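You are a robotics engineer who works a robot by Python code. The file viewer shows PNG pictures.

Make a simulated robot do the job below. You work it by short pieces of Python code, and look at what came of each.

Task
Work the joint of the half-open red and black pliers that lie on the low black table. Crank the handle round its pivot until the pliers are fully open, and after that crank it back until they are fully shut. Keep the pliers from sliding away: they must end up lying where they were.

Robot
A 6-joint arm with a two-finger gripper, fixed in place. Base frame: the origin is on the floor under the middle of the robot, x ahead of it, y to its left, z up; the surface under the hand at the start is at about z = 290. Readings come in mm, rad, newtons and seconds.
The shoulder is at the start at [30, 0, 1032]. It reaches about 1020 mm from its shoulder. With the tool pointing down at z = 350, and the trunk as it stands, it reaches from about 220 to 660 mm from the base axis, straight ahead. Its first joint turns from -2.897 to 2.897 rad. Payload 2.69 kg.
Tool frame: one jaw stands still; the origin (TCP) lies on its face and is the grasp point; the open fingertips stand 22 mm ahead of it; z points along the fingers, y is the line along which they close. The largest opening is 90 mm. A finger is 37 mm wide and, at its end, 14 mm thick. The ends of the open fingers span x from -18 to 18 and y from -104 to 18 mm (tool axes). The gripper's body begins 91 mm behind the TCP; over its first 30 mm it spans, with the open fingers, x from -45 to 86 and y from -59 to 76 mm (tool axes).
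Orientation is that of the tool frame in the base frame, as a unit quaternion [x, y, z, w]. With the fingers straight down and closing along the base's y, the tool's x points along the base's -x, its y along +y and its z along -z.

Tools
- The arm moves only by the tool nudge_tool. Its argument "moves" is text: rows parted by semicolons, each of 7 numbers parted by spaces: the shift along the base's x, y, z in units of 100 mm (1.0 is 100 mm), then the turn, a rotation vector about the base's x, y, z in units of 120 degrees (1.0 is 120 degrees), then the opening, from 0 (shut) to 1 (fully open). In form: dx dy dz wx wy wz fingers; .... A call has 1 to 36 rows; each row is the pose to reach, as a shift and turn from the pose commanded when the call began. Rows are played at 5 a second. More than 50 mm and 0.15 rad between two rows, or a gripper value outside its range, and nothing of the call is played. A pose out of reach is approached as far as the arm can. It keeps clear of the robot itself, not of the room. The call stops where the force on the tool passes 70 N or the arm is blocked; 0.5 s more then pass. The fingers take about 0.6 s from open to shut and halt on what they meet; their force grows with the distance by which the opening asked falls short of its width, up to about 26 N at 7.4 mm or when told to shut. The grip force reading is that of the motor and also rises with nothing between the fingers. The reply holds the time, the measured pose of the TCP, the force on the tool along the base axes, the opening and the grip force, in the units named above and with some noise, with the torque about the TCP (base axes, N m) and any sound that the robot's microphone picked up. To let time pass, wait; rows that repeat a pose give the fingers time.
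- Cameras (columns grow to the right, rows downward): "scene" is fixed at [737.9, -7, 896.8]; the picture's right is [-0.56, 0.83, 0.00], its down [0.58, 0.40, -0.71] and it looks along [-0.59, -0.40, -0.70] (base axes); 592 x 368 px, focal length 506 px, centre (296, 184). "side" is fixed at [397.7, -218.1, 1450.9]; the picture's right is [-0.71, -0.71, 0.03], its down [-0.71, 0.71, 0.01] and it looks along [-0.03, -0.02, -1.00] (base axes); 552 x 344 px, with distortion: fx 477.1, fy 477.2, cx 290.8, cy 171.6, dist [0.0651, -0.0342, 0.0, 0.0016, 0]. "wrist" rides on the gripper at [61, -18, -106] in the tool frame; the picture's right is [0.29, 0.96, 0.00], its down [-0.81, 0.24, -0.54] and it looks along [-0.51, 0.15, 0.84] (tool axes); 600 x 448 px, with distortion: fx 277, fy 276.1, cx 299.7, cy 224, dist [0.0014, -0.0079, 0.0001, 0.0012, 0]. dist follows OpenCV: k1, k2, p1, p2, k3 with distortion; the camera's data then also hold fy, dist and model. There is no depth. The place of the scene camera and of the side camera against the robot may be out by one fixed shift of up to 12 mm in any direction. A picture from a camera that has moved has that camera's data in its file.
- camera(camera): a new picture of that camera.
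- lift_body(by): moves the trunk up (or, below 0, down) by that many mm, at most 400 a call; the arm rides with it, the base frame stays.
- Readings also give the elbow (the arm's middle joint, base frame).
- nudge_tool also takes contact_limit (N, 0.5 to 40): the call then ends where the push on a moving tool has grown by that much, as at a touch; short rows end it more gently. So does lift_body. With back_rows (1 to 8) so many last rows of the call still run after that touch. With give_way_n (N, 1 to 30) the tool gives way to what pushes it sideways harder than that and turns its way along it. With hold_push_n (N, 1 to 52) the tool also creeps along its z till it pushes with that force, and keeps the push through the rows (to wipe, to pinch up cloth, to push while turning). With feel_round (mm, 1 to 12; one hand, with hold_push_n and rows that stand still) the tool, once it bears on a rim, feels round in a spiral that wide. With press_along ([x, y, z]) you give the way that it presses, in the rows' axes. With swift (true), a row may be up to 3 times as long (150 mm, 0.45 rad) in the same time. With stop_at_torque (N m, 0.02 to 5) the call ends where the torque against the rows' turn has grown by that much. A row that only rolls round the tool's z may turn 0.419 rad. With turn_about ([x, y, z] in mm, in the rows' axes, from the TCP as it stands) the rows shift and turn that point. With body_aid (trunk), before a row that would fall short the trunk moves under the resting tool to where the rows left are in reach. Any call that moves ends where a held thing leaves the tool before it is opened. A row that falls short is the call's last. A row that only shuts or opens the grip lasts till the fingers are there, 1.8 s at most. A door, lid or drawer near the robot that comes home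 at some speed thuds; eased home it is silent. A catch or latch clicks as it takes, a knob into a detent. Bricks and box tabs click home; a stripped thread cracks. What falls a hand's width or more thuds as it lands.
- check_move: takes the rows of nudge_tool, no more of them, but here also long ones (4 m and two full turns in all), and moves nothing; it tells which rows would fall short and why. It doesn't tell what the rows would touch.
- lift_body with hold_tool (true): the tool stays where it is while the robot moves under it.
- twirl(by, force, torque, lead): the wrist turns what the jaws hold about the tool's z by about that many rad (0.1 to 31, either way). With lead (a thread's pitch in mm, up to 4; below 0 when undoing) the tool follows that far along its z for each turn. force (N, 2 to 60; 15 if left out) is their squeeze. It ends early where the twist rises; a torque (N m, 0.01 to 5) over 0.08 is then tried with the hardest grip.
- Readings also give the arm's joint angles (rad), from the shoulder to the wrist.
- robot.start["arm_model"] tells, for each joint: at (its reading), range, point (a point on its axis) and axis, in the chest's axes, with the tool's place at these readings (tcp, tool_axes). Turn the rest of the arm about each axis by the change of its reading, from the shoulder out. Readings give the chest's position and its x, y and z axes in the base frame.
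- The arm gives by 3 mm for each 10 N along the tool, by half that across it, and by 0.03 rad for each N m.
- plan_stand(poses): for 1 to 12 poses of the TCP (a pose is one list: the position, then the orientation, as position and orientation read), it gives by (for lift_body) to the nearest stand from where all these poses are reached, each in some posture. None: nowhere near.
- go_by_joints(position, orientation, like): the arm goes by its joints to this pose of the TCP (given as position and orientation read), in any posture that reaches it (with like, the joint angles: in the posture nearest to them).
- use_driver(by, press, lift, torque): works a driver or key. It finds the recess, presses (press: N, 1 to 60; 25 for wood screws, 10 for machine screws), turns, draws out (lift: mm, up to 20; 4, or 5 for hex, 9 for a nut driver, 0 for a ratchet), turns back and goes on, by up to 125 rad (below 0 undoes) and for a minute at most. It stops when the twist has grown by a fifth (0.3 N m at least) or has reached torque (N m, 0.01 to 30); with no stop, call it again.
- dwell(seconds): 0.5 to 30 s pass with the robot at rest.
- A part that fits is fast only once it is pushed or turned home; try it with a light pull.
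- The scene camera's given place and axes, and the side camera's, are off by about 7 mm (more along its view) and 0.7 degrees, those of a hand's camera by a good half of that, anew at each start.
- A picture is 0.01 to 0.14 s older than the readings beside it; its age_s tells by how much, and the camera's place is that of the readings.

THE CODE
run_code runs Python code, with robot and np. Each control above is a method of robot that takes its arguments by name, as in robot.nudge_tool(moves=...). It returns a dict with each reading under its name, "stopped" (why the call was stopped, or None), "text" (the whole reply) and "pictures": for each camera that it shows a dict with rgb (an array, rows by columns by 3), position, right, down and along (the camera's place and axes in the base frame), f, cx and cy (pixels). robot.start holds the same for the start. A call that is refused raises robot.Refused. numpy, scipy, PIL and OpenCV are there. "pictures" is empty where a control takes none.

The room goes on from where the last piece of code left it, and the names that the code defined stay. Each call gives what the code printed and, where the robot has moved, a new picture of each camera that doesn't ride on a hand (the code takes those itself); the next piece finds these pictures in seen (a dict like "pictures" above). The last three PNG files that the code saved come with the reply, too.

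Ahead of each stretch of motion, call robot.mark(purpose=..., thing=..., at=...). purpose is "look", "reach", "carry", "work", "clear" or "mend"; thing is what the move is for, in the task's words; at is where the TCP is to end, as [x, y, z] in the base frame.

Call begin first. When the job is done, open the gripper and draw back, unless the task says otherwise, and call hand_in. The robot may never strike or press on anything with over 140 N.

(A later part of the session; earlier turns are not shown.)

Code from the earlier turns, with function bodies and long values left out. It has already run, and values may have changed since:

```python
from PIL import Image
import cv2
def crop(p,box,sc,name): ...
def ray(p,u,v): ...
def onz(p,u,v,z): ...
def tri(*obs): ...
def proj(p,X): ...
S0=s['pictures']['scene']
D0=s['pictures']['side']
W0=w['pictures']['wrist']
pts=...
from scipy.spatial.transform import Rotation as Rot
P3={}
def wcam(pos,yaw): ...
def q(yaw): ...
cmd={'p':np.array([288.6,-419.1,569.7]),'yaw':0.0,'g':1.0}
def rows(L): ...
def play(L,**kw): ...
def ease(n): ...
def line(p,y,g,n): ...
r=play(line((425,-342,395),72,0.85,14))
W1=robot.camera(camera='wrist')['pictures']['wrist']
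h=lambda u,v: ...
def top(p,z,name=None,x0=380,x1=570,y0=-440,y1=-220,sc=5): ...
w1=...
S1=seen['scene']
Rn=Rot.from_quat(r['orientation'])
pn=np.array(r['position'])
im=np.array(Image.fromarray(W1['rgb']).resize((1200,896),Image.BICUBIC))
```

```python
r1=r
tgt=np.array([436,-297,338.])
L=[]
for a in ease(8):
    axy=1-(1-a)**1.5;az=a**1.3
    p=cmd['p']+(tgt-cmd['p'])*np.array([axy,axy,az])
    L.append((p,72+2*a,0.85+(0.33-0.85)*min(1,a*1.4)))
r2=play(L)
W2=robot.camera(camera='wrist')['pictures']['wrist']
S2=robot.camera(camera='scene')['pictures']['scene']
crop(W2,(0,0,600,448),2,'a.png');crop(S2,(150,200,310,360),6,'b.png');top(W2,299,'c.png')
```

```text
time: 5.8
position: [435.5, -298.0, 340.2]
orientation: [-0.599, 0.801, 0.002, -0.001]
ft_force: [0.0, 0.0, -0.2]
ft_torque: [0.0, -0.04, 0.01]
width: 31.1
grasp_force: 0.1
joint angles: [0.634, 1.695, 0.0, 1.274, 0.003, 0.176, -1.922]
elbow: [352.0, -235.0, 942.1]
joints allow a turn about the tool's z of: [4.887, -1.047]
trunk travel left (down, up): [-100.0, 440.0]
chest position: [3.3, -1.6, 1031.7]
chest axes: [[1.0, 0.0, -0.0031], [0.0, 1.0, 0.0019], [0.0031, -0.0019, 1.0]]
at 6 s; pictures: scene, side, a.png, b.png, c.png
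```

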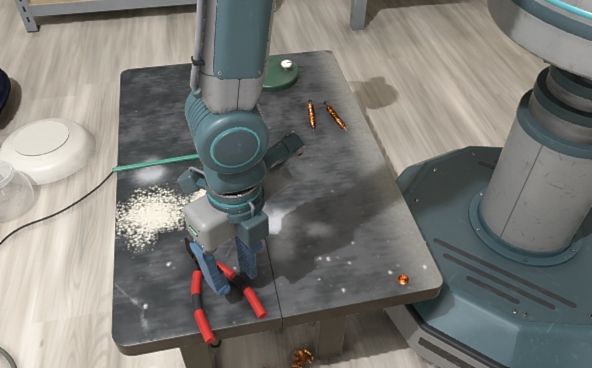

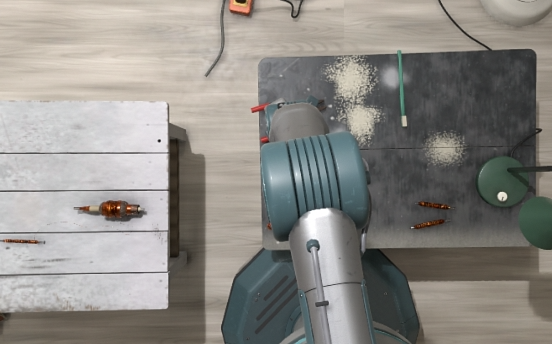

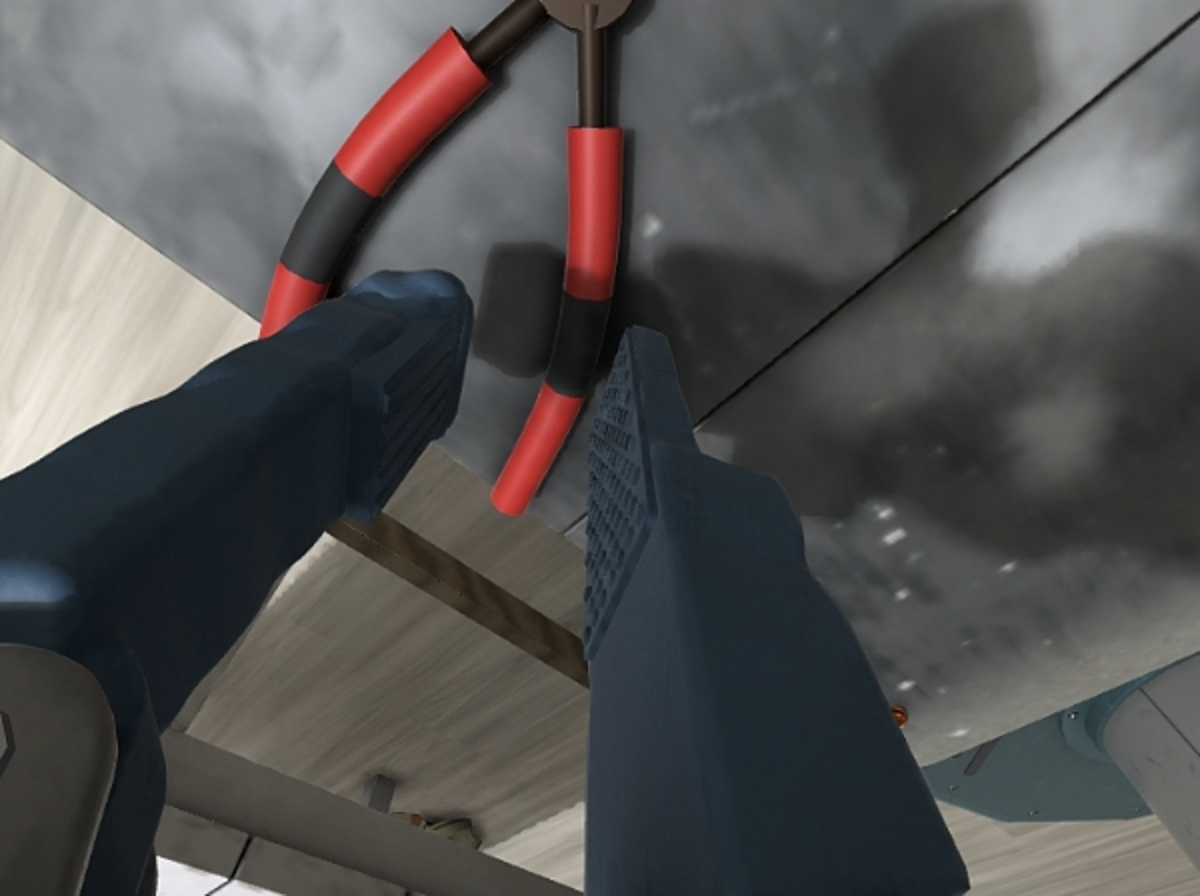

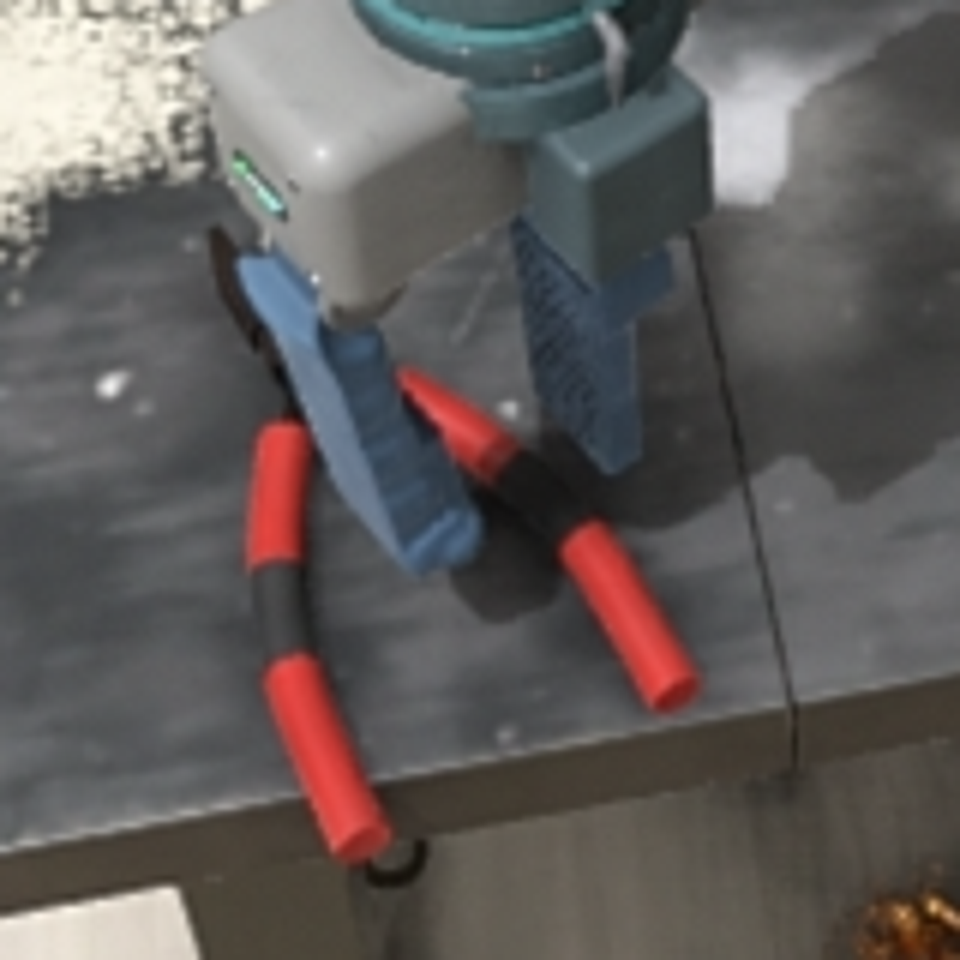

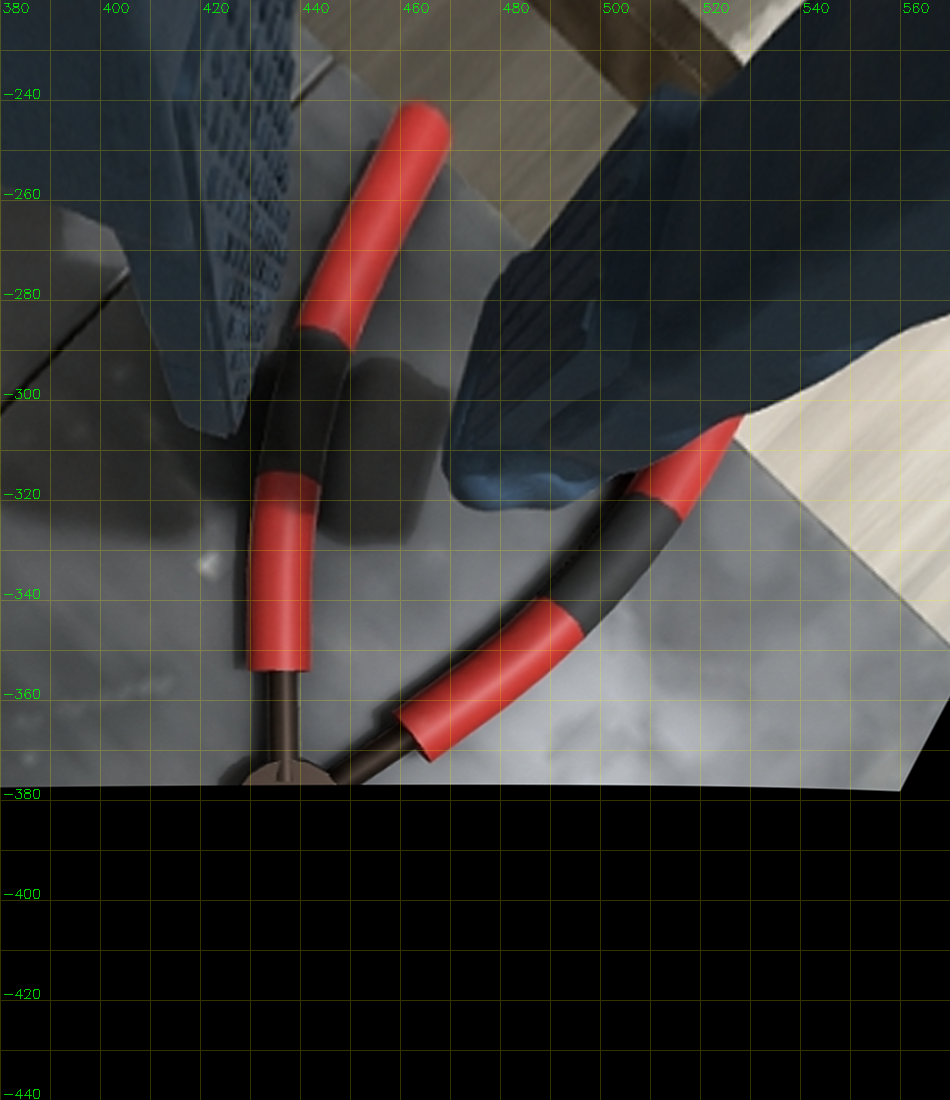

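```python
from scipy.optimize import least_squares
obs=[]
for k,(a,b) in pts.items():
    obs.append((k,'S',S0,(150+a[0]/6-.5,215+a[1]/6-.5)));obs.append((k,'D',D0,(235+b[0]/8-.5,75+b[1]/8-.5)))
for k,uv in {**w1,'spot1':(439,57),'spot2':(734,78),'spot3':(656,13),'spot4':(606,322),'seam':(558,526),'s5':(242,152),'s6':(891,545),'s7':(811,569)}.items():obs.append((k,'W',W1,h(*uv)))
for k,uv in {'spot1':(544,442),'spot2':(584,345),'spot3':(552,369),'s5':(552,514),'s7':(857,373),'seam':(767,471),'bead':(999,355),'s8':(875,403)}.items():obs.append((k,'W',W0,h(*uv)))
for k,uv in {'spot4':(651,226),'seam':(564,535),'R0':(595,127),'R1':(588,295),'R2':(565,390),'R3':(509,503),'L0':(471,55),'L1':(356,180),'L2':(304,273),'s6':(1008,567),'s7':(902,595),'s8':(905,686)}.items():obs.append((k,'W',W2,h(*uv)))
obs=[o for o in obs if o[0] not in('s7',)]
obs+= [('bead','S',S0,h(806,559)),('bead','D',D0,h(541,452)),('s5','S',S0,h(290,612)),('s5','D',D0,h(562,151)),('s8','S',S0,h(687,580)),('s8','D',D0,h(542,379))]
names=sorted({o[0] for o in obs})
def corr(p,e):
    M=np.stack([p['right'],p['down'],p['along']],1);c=dict(p)
    c['position']=p['position']+M@e[:3];M2=M@Rot.from_rotvec(np.radians(e[3:])).as_matrix()
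    c['right'],c['down'],c['along']=M2.T;return c
tp=lambda r,t:np.array(r['position'])+Rot.from_quat(r['orientation']).apply(t)
fo=[('S',S1,tp(r1,(-18,0.5,22)),(130+778/8-.5,160+588/8-.5),1),('S',S2,tp(r2,(-18,0.5,22)),(150+612/6-.5,200+478/6-.5),1),('W',W1,tp(r1,(18,0.5,22)),h(630,326),2),('W',W2,tp(r2,(18,0.5,22)),h(630,326),2)]
def res(x):
    E={'S':x[:6],'D':x[6:12],'W':x[12:18]};zt=x[18];X=dict(zip(names,x[19:].reshape(-1,3)));o=[]
    for k,c,p,uv in obs:
        o+=list((proj(corr(p,E[c]),X[k])[0]-uv)/((1.2 if c=='W' else .6)*(1 if k[0]=='s' else 1.8)))
    for c,p,Y,uv,sg in fo:o+=list((proj(corr(p,E[c]),Y)[0]-uv)/sg)
    for c,(a,b) in {'S':(7,.5),'D':(7,.5),'W':(2.5,.3)}.items():o+=list(E[c][:3]/a)+list(E[c][3:]/b)
    o+=[(X[k][2]-zt)/.3 for k in names if k[0]=='s']
    return np.array(o)
x0=np.concatenate([np.zeros(18),[290]]+[tri(*[(o[2],*o[3]) for o in obs if o[0]==k])[0] for k in names])
f=least_squares(res,x0,loss='soft_l1');x=f.x
np.set_printoptions(precision=2)
print(f.cost,x[:6],x[6:12],x[12:18],x[18],np.sqrt(np.diag(np.linalg.inv(f.jac.T@f.jac)))[12:19])
ES,ED,EW=x[:6],x[6:12],x[12:18]
XB=dict(zip(names,x[19:].reshape(-1,3)))
for k in names:print(k,XB[k])
top(corr(W1,EW),x[18]+8,'a.png');top(corr(W2,EW),x[18]+8,'b.png');
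```

```text
95.0716058604755 [ 1.4  -3.38 -1.76 -0.11 -0.02 -0.66] [ 1.96  1.35  0.39 -0.16  0.21 -0.31] [-1.53 -1.93  9.91 -0.48  0.06  0.03] 286.6799145793644 [0.8  1.11 2.04 0.23 0.17 0.26 2.12]
L0 [ 462.7  -362.64  296.41]
L1 [ 491.93 -339.09  295.41]
L2 [ 509.59 -318.    296.18]
L3 [ 533.03 -277.49  294.28]
R0 [ 437.37 -349.63  295.86]
R1 [ 439.21 -312.54  295.85]
R2 [ 445.74 -285.6   295.77]
R3 [ 465.11 -243.33  294.61]
bead [ 302.02 -113.78  291.28]
pivot [ 439.98 -378.42  296.6 ]
s5 [ 543.11 -388.57  286.64]
s6 [ 283.12 -207.53  286.69]
s8 [ 363.23 -175.96  286.78]
seam [ 448.44 -223.53  286.62]
spot1 [ 473.35 -412.51  286.66]
spot2 [ 383.05 -405.08  286.69]
spot3 [ 407.75 -421.8   286.7 ]
spot4 [ 423.19 -327.44  286.67]
tipA [ 427.78 -419.84  294.99]
tipB [ 412.86 -412.5   294.11]
at 6 s; pictures: a.png, b.png
```

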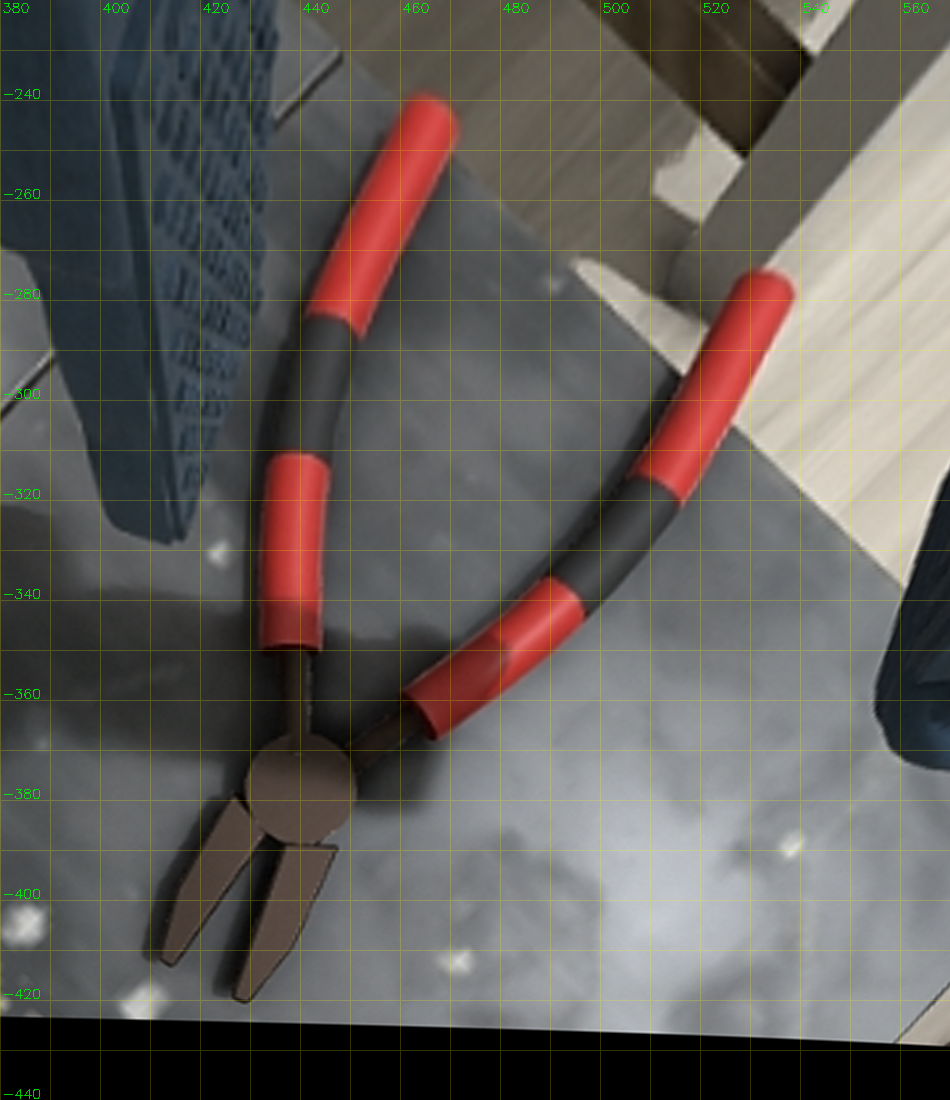

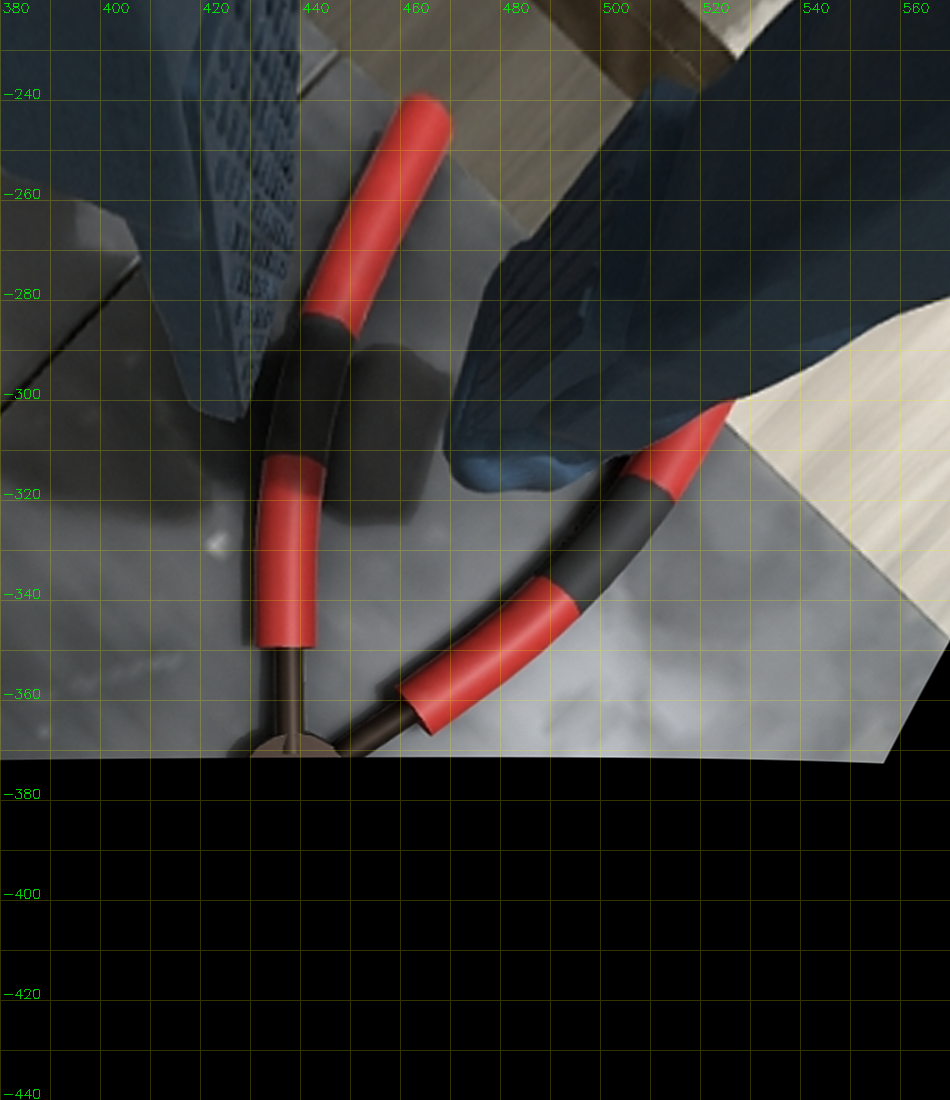

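```python
for k,c,p,uv in obs:
    e=proj(corr(p,{'S':ES,'D':ED,'W':EW}[c]),XB[k])[0]-uv
    if np.linalg.norm(e)>2:print(k,c,e)
obs=[o for o in obs if o[0] not in('s6',)]
names=sorted({o[0] for o in obs})
x0=np.concatenate([np.zeros(18),[290]]+[XB[k] for k in names])
f=least_squares(res,x0,loss='soft_l1');x=f.x
print(f.cost,x[:6],x[6:12],x[12:18],x[18],np.sqrt(np.diag(np.linalg.inv(f.jac.T@f.jac)))[12:19])
ES,ED,EW=x[:6],x[6:12],x[12:18]
XB=dict(zip(names,x[19:].reshape(-1,3)))
for k in names:print(k,XB[k])
top(corr(W2,EW),x[18]+8,'b.png');
```

```text
L0 W [1.67 1.25]
L2 W [ 2.16 -0.16]
s8 W [-63.49 -31.55]
94.9031654914899 [ 1.44 -3.43 -2.13 -0.12 -0.02 -0.64] [ 1.94  1.41 -0.04 -0.16  0.21 -0.3 ] [-1.53 -1.87  9.81 -0.46  0.05  0.05] 286.54182393777256 [0.8  1.12 2.07 0.23 0.17 0.26 2.15]
L0 [ 462.73 -362.7   296.31]
L1 [ 491.99 -339.13  295.33]
L2 [ 509.67 -318.02  296.11]
L3 [ 533.12 -277.5   294.2 ]
R0 [ 437.37 -349.66  295.75]
R1 [ 439.23 -312.54  295.76]
R2 [ 445.77 -285.58  295.69]
R3 [ 465.17 -243.28  294.54]
bead [ 302.03 -113.64  291.17]
pivot [ 439.99 -378.47  296.49]
s5 [ 543.19 -388.67  286.5 ]
s8 [ 363.23 -175.88  286.64]
seam [ 448.49 -223.47  286.49]
spot1 [ 473.38 -412.6   286.52]
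spot2 [ 383.   -405.14  286.55]
spot3 [ 407.71 -421.89  286.56]
spot4 [ 423.17 -327.44  286.53]
tipA [ 427.76 -419.92  294.85]
tipB [ 412.83 -412.58  293.98]
at 6 s; pictures: b.png
```

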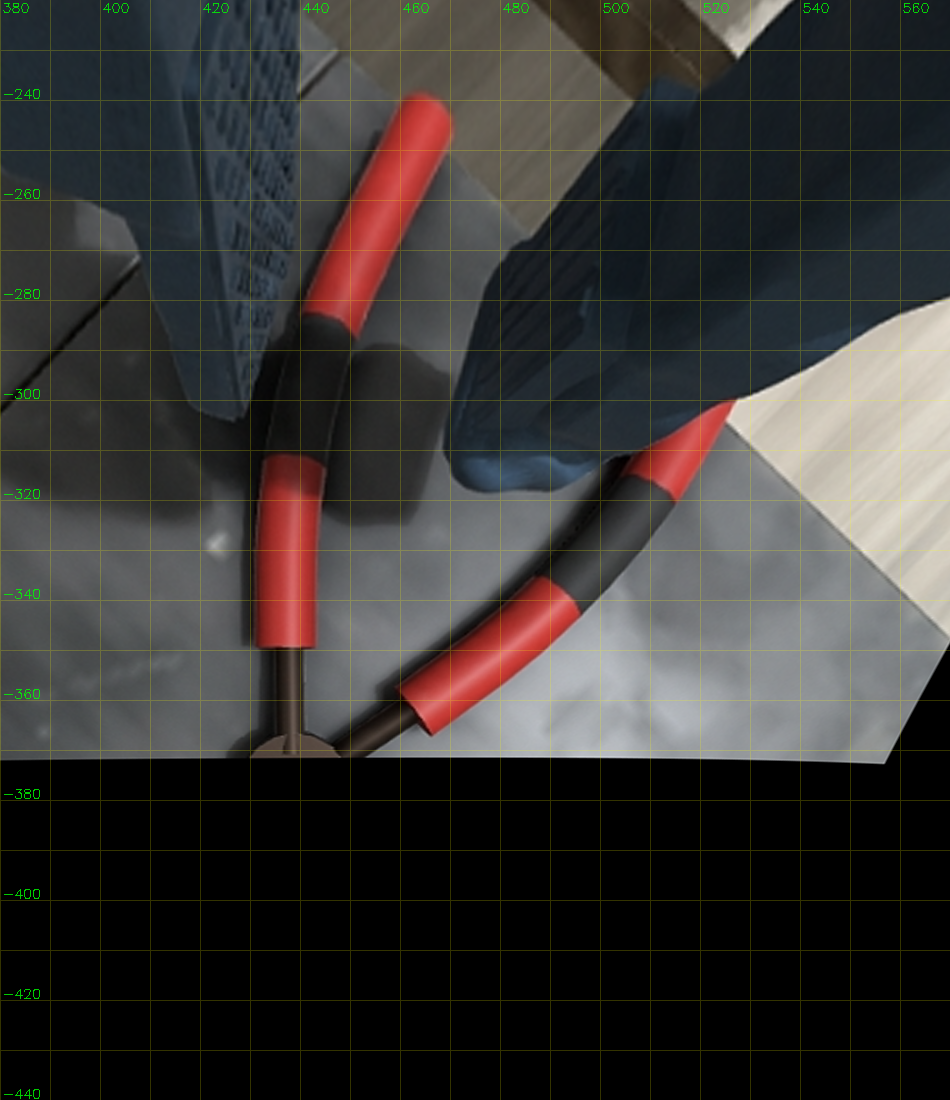

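```python
robot.mark(purpose='reach',thing='handle of the red and black pliers',at=[434,-296.5,312])
tgt=np.array([434,-296.3,311.5]);L=[]
for a in ease(7):
    axy=min(1,a*2)
    L.append((cmd['p']+(tgt-cmd['p'])*np.array([axy,axy,a]),74+2.2*axy,0.33-0.09*axy))
r3=play(L,contact_limit=3)
W3=robot.camera(camera='wrist')['pictures']['wrist']
S3=robot.camera(camera='scene')['pictures']['scene']
crop(W3,(0,0,600,448),2,'a.png');crop(S3,(150,200,310,360),6,'b.png');top(corr(W3,EW),294.5,'c.png');
```

```text
time: 7.7
position: [433.5, -295.8, 312.7]
orientation: [-0.615, 0.789, 0.0, -0.002]
ft_force: [0.2, -0.8, -0.8]
ft_torque: [0.02, 0.02, -0.02]
width: 23.0
grasp_force: 0.0
joint angles: [0.634, 1.765, 0.0, 1.19, -0.009, 0.185, -1.95]
elbow: [345.7, -231.9, 912.5]
joints allow a turn about the tool's z of: [4.887, -1.047]
trunk travel left (down, up): [-100.0, 440.0]
chest position: [3.3, -1.6, 1031.7]
chest axes: [[1.0, 0.0, -0.003], [0.0, 1.0, 0.0019], [0.003, -0.0019, 1.0]]
at 8 s; pictures: scene, side, a.png, b.png, c.png
```

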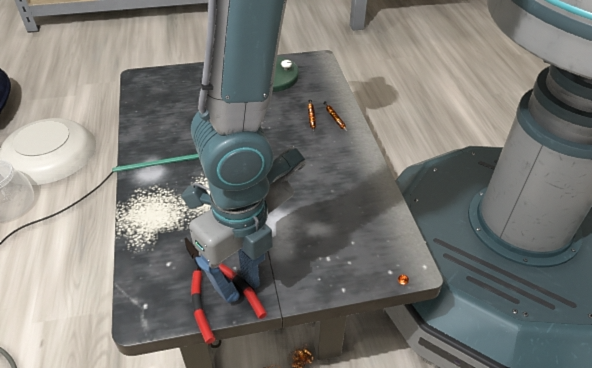

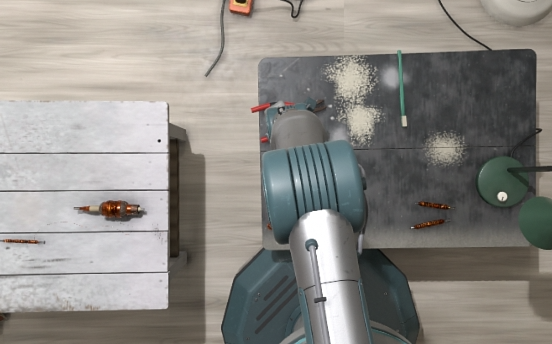

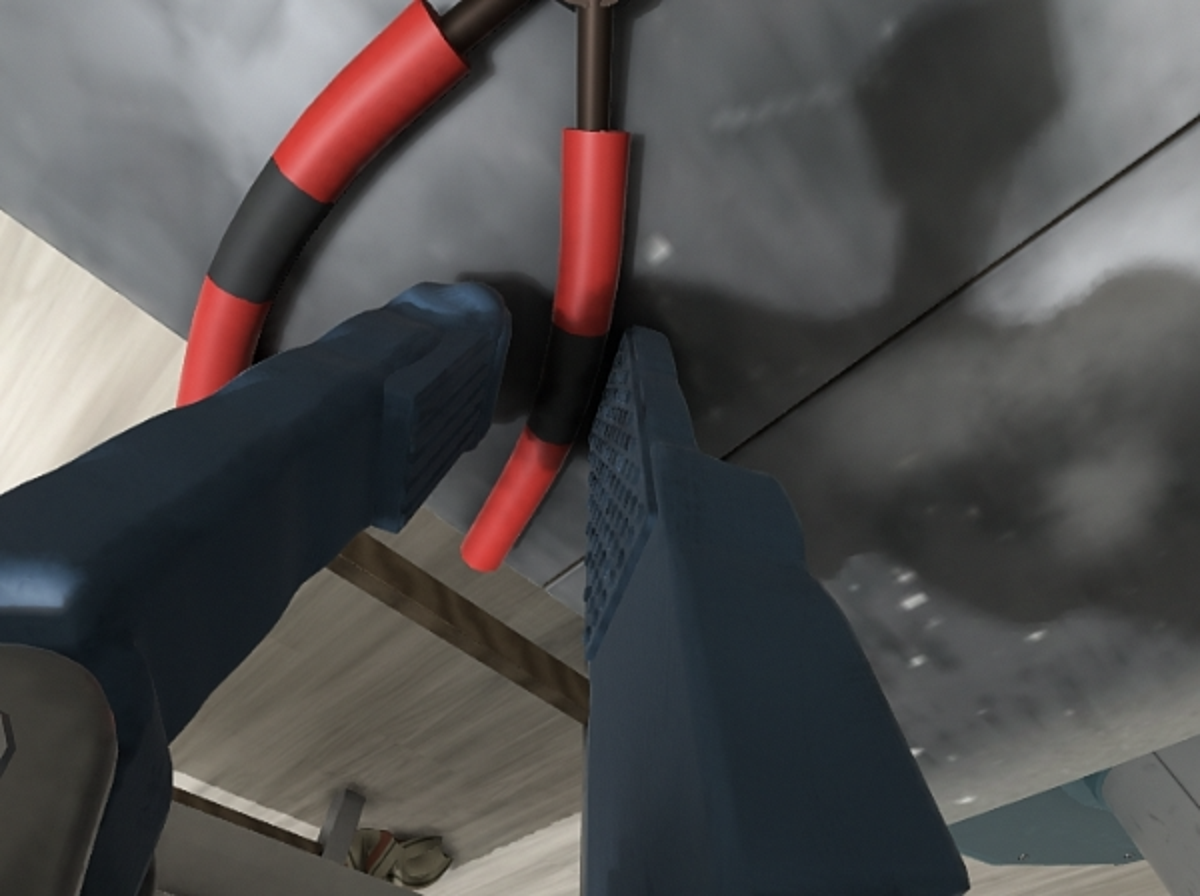

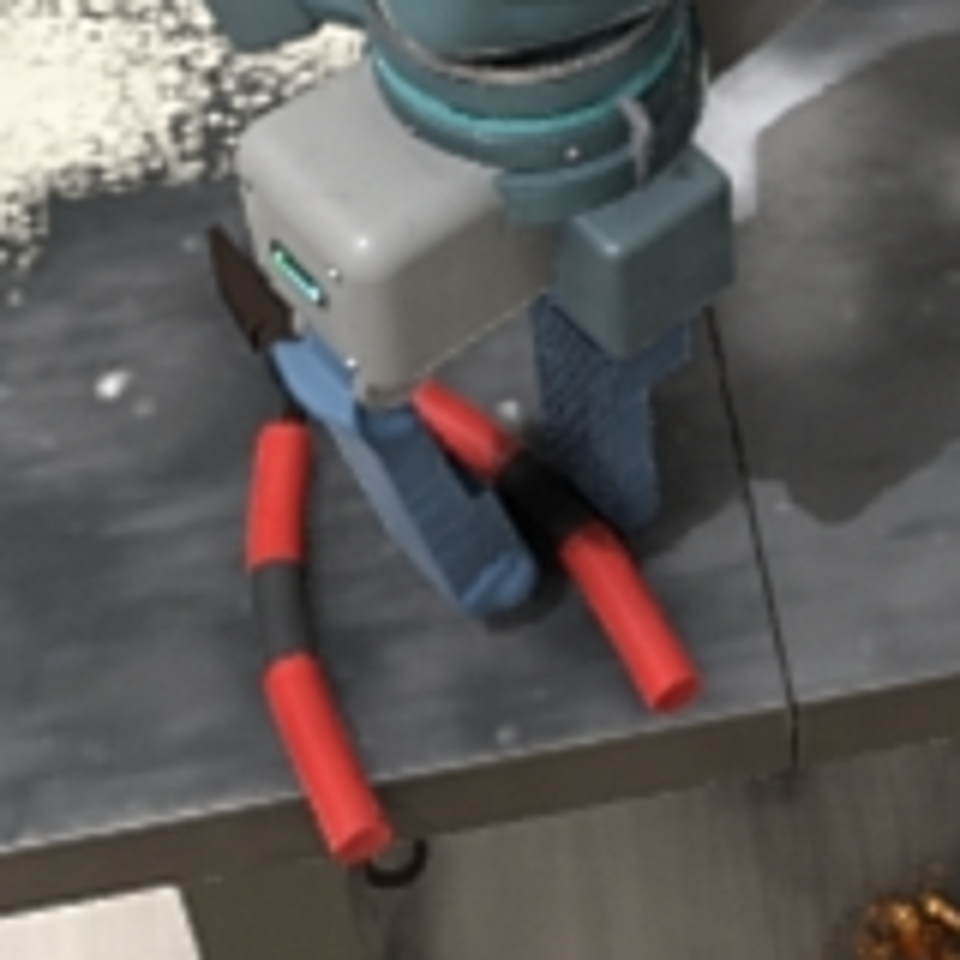

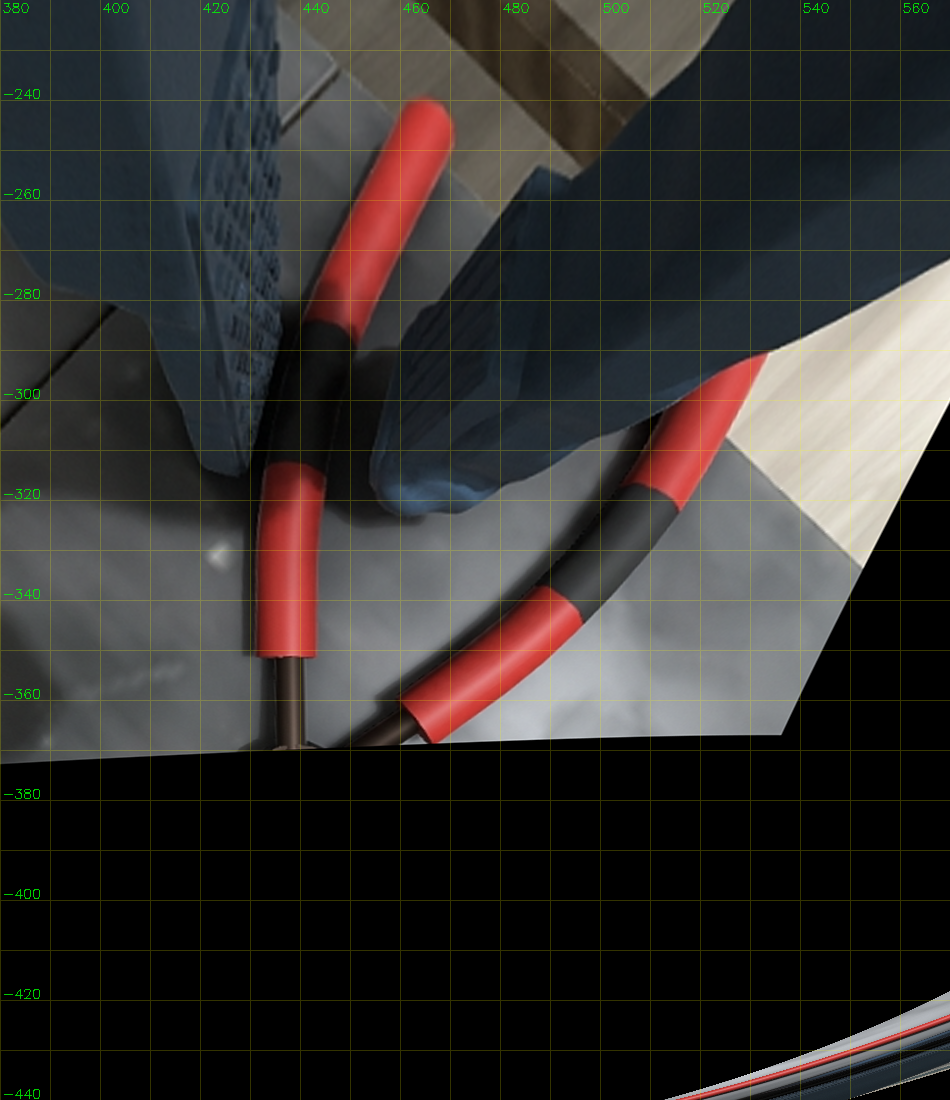

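```python
tgt=np.array([436.3,-297,310.0]);p_=cmd['p'].copy()
L=[(p_+(tgt-p_)*.6,76.2,.24),(tgt,76.2,.19),(tgt,76.2,.14),(tgt,76.2,0.0)]
r4=play(L,contact_limit=4)
def look(z=294.5):
    W=robot.camera(camera='wrist')['pictures']['wrist']
    S=robot.camera(camera='scene')['pictures']['scene']
    crop(W,(0,0,600,448),2,'a.png')
    im=np.array(Image.fromarray(S['rgb']).crop((150,200,330,360)).resize((1080,960),Image.BICUBIC))
    for k in['pivot','tipA','tipB','L0','L1','L2','L3','R0','R1','R2','R3']:
        a=pts[k][0];cv2.circle(im,(a[0],a[1]+90),4,(0,255,0),-1)
    Image.fromarray(im).save('b.png')
    im=top(corr(W,EW),z,x0=360,x1=560,y0=-400,y1=-220)
    for k in['pivot','L0','L1','L2','L3','R0','R1','R2','R3']:
        cv2.circle(im,(int((XB[k][0]-360)*5),int((-220-XB[k][1])*5)),4,(0,255,0),-1)
    Image.fromarray(im).save('c.png')
    return W,S
W4,S4=look()
```

```text
time: 9.6
position: [435.8, -296.9, 312.2]
orientation: [-0.618, 0.786, 0.003, 0.003]
ft_force: [-0.5, -1.3, 1.0]
mean force: [0.67, 0.88, 0.58]
ft_torque: [-0.05, 0.03, 0.0]
width: 0.0
grasp_force: 19.0
joint angles: [0.635, 1.772, 0.0, 1.175, 0.03, 0.195, -1.998]
elbow: [344.1, -231.8, 909.3]
joints allow a turn about the tool's z of: [5.061, -1.047]
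trunk travel left (down, up): [-100.0, 440.0]
chest position: [3.2, -1.6, 1031.7]
chest axes: [[1.0, -0.0001, -0.0029], [0.0001, 1.0, 0.0019], [0.0029, -0.0019, 1.0]]
stopped in row 4: the force on the tool changed by as much as was asked; the commanded pose now lies on the row's line, as far along as the tool got
at 10 s; pictures: scene, side, a.png, b.png, c.png
```

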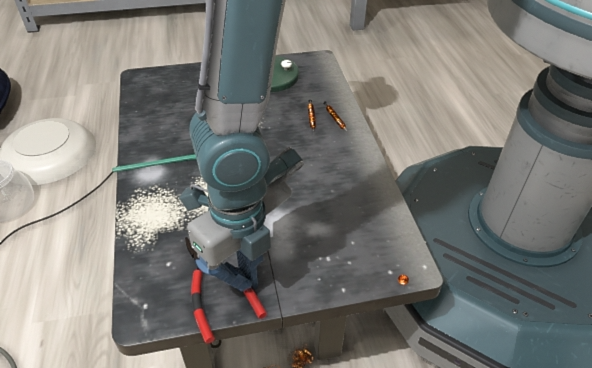

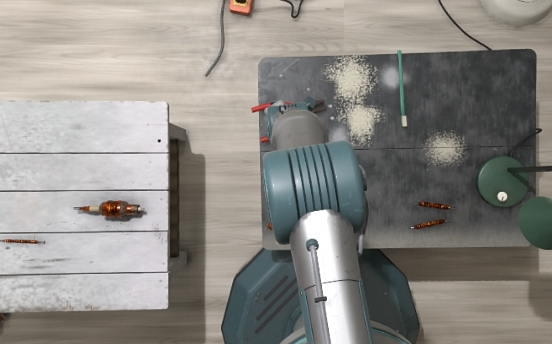

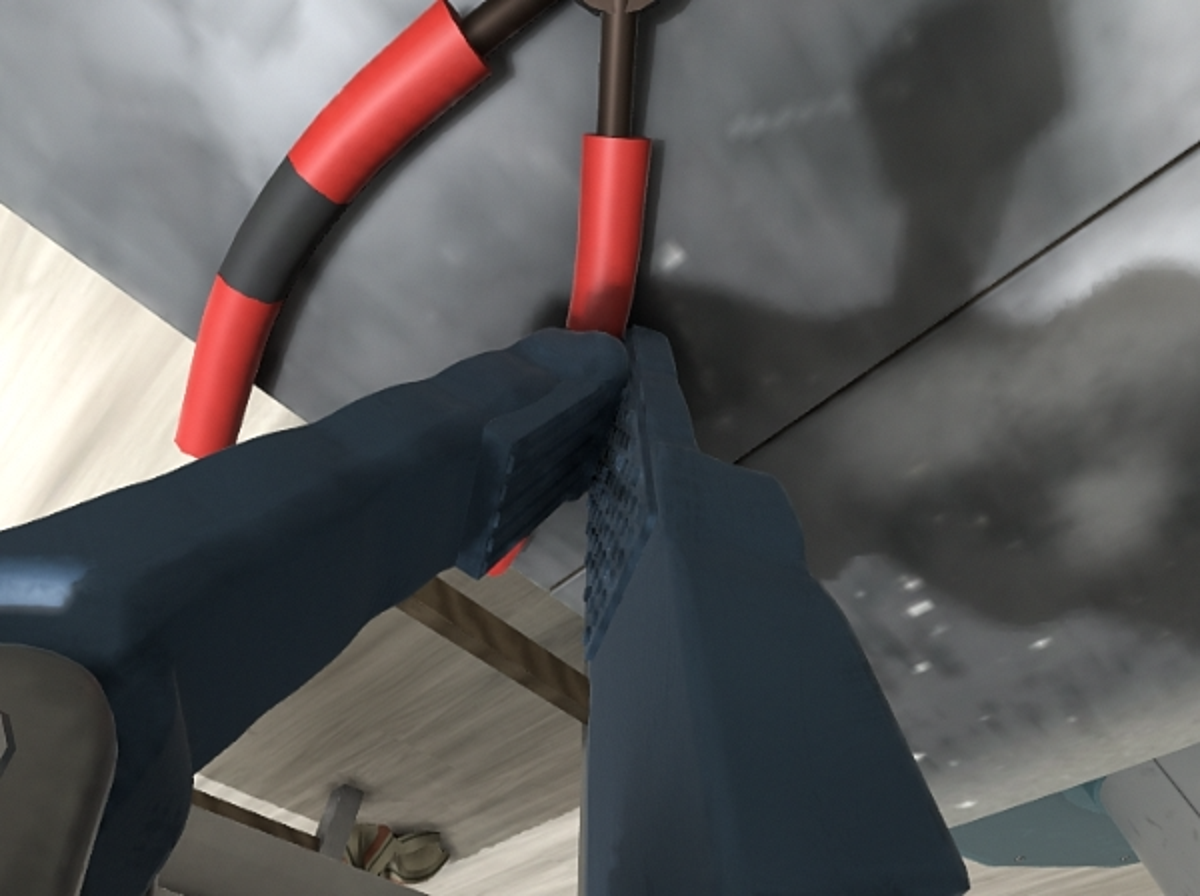

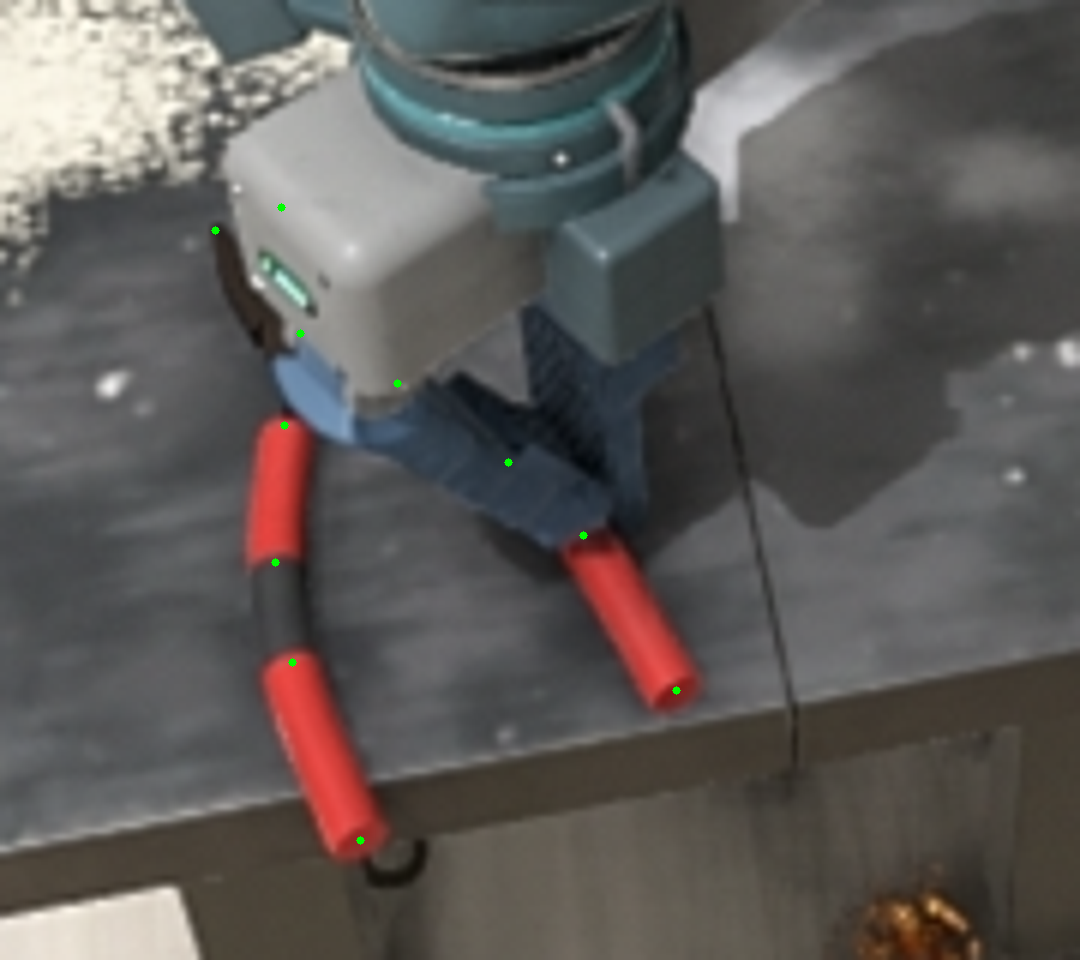

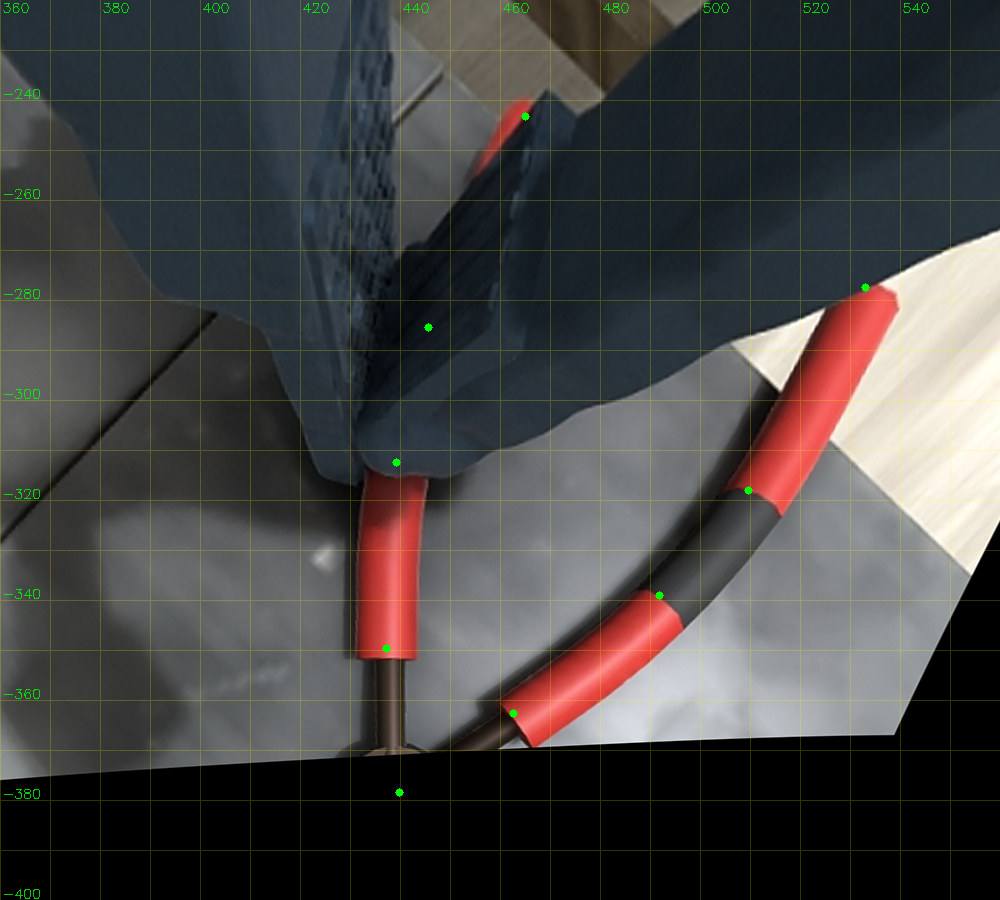

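```python
def prof(p,r,xt,y0=-70,y1=30,z0=-50,z1=40,sc=5):
    ys=np.arange(y0,y1,1/sc);zs=np.arange(z0,z1,1/sc);Y,Z=np.meshgrid(ys,zs)
    P=tp(r,np.stack([np.full(Y.size,xt),Y.ravel(),Z.ravel()],1));uv=proj(p,P).astype(np.float32)
    im=cv2.remap(p['rgb'],uv[:,0].reshape(Y.shape),uv[:,1].reshape(Y.shape),cv2.INTER_CUBIC)
    im=(255*(im/255.)**.55).astype(np.uint8);g=im.copy()
    for y in range(y0,y1,10):
        cv2.line(g,((y-y0)*sc,0),((y-y0)*sc,g.shape[0]),(255,255,0),1);cv2.putText(im,str(y),((y-y0)*sc+2,12),0,.4,(0,255,0),1)
    for z in range(z0,z1,10):
        cv2.line(g,(0,(z-z0)*sc),(g.shape[1],(z-z0)*sc),(255,255,0),1);cv2.putText(im,str(z),(2,(z-z0)*sc-2),0,.4,(0,255,0),1)
    return cv2.addWeighted(im,.8,g,.2,0)
A=[prof(corr(W,EW),r,18) for W,r in((W2,r2),(W3,r3),(W4,r4))]
B=[prof(corr(W,ES),r,-18) for W,r in((S2,r2),(S3,r3),(S4,r4))]
Image.fromarray(np.vstack([np.hstack(A),np.hstack(B)])).save('a.png')
B=[prof(corr(W,ES),r,-18,-110,40,-110,40,4) for W,r in((S1,r1),(S2,r2),(S3,r3),(S4,r4))]
Image.fromarray(np.vstack([np.hstack(B[:2]),np.hstack(B[2:])])).save('b.png')
```

```text
at 10 s; pictures: a.png, b.png
```

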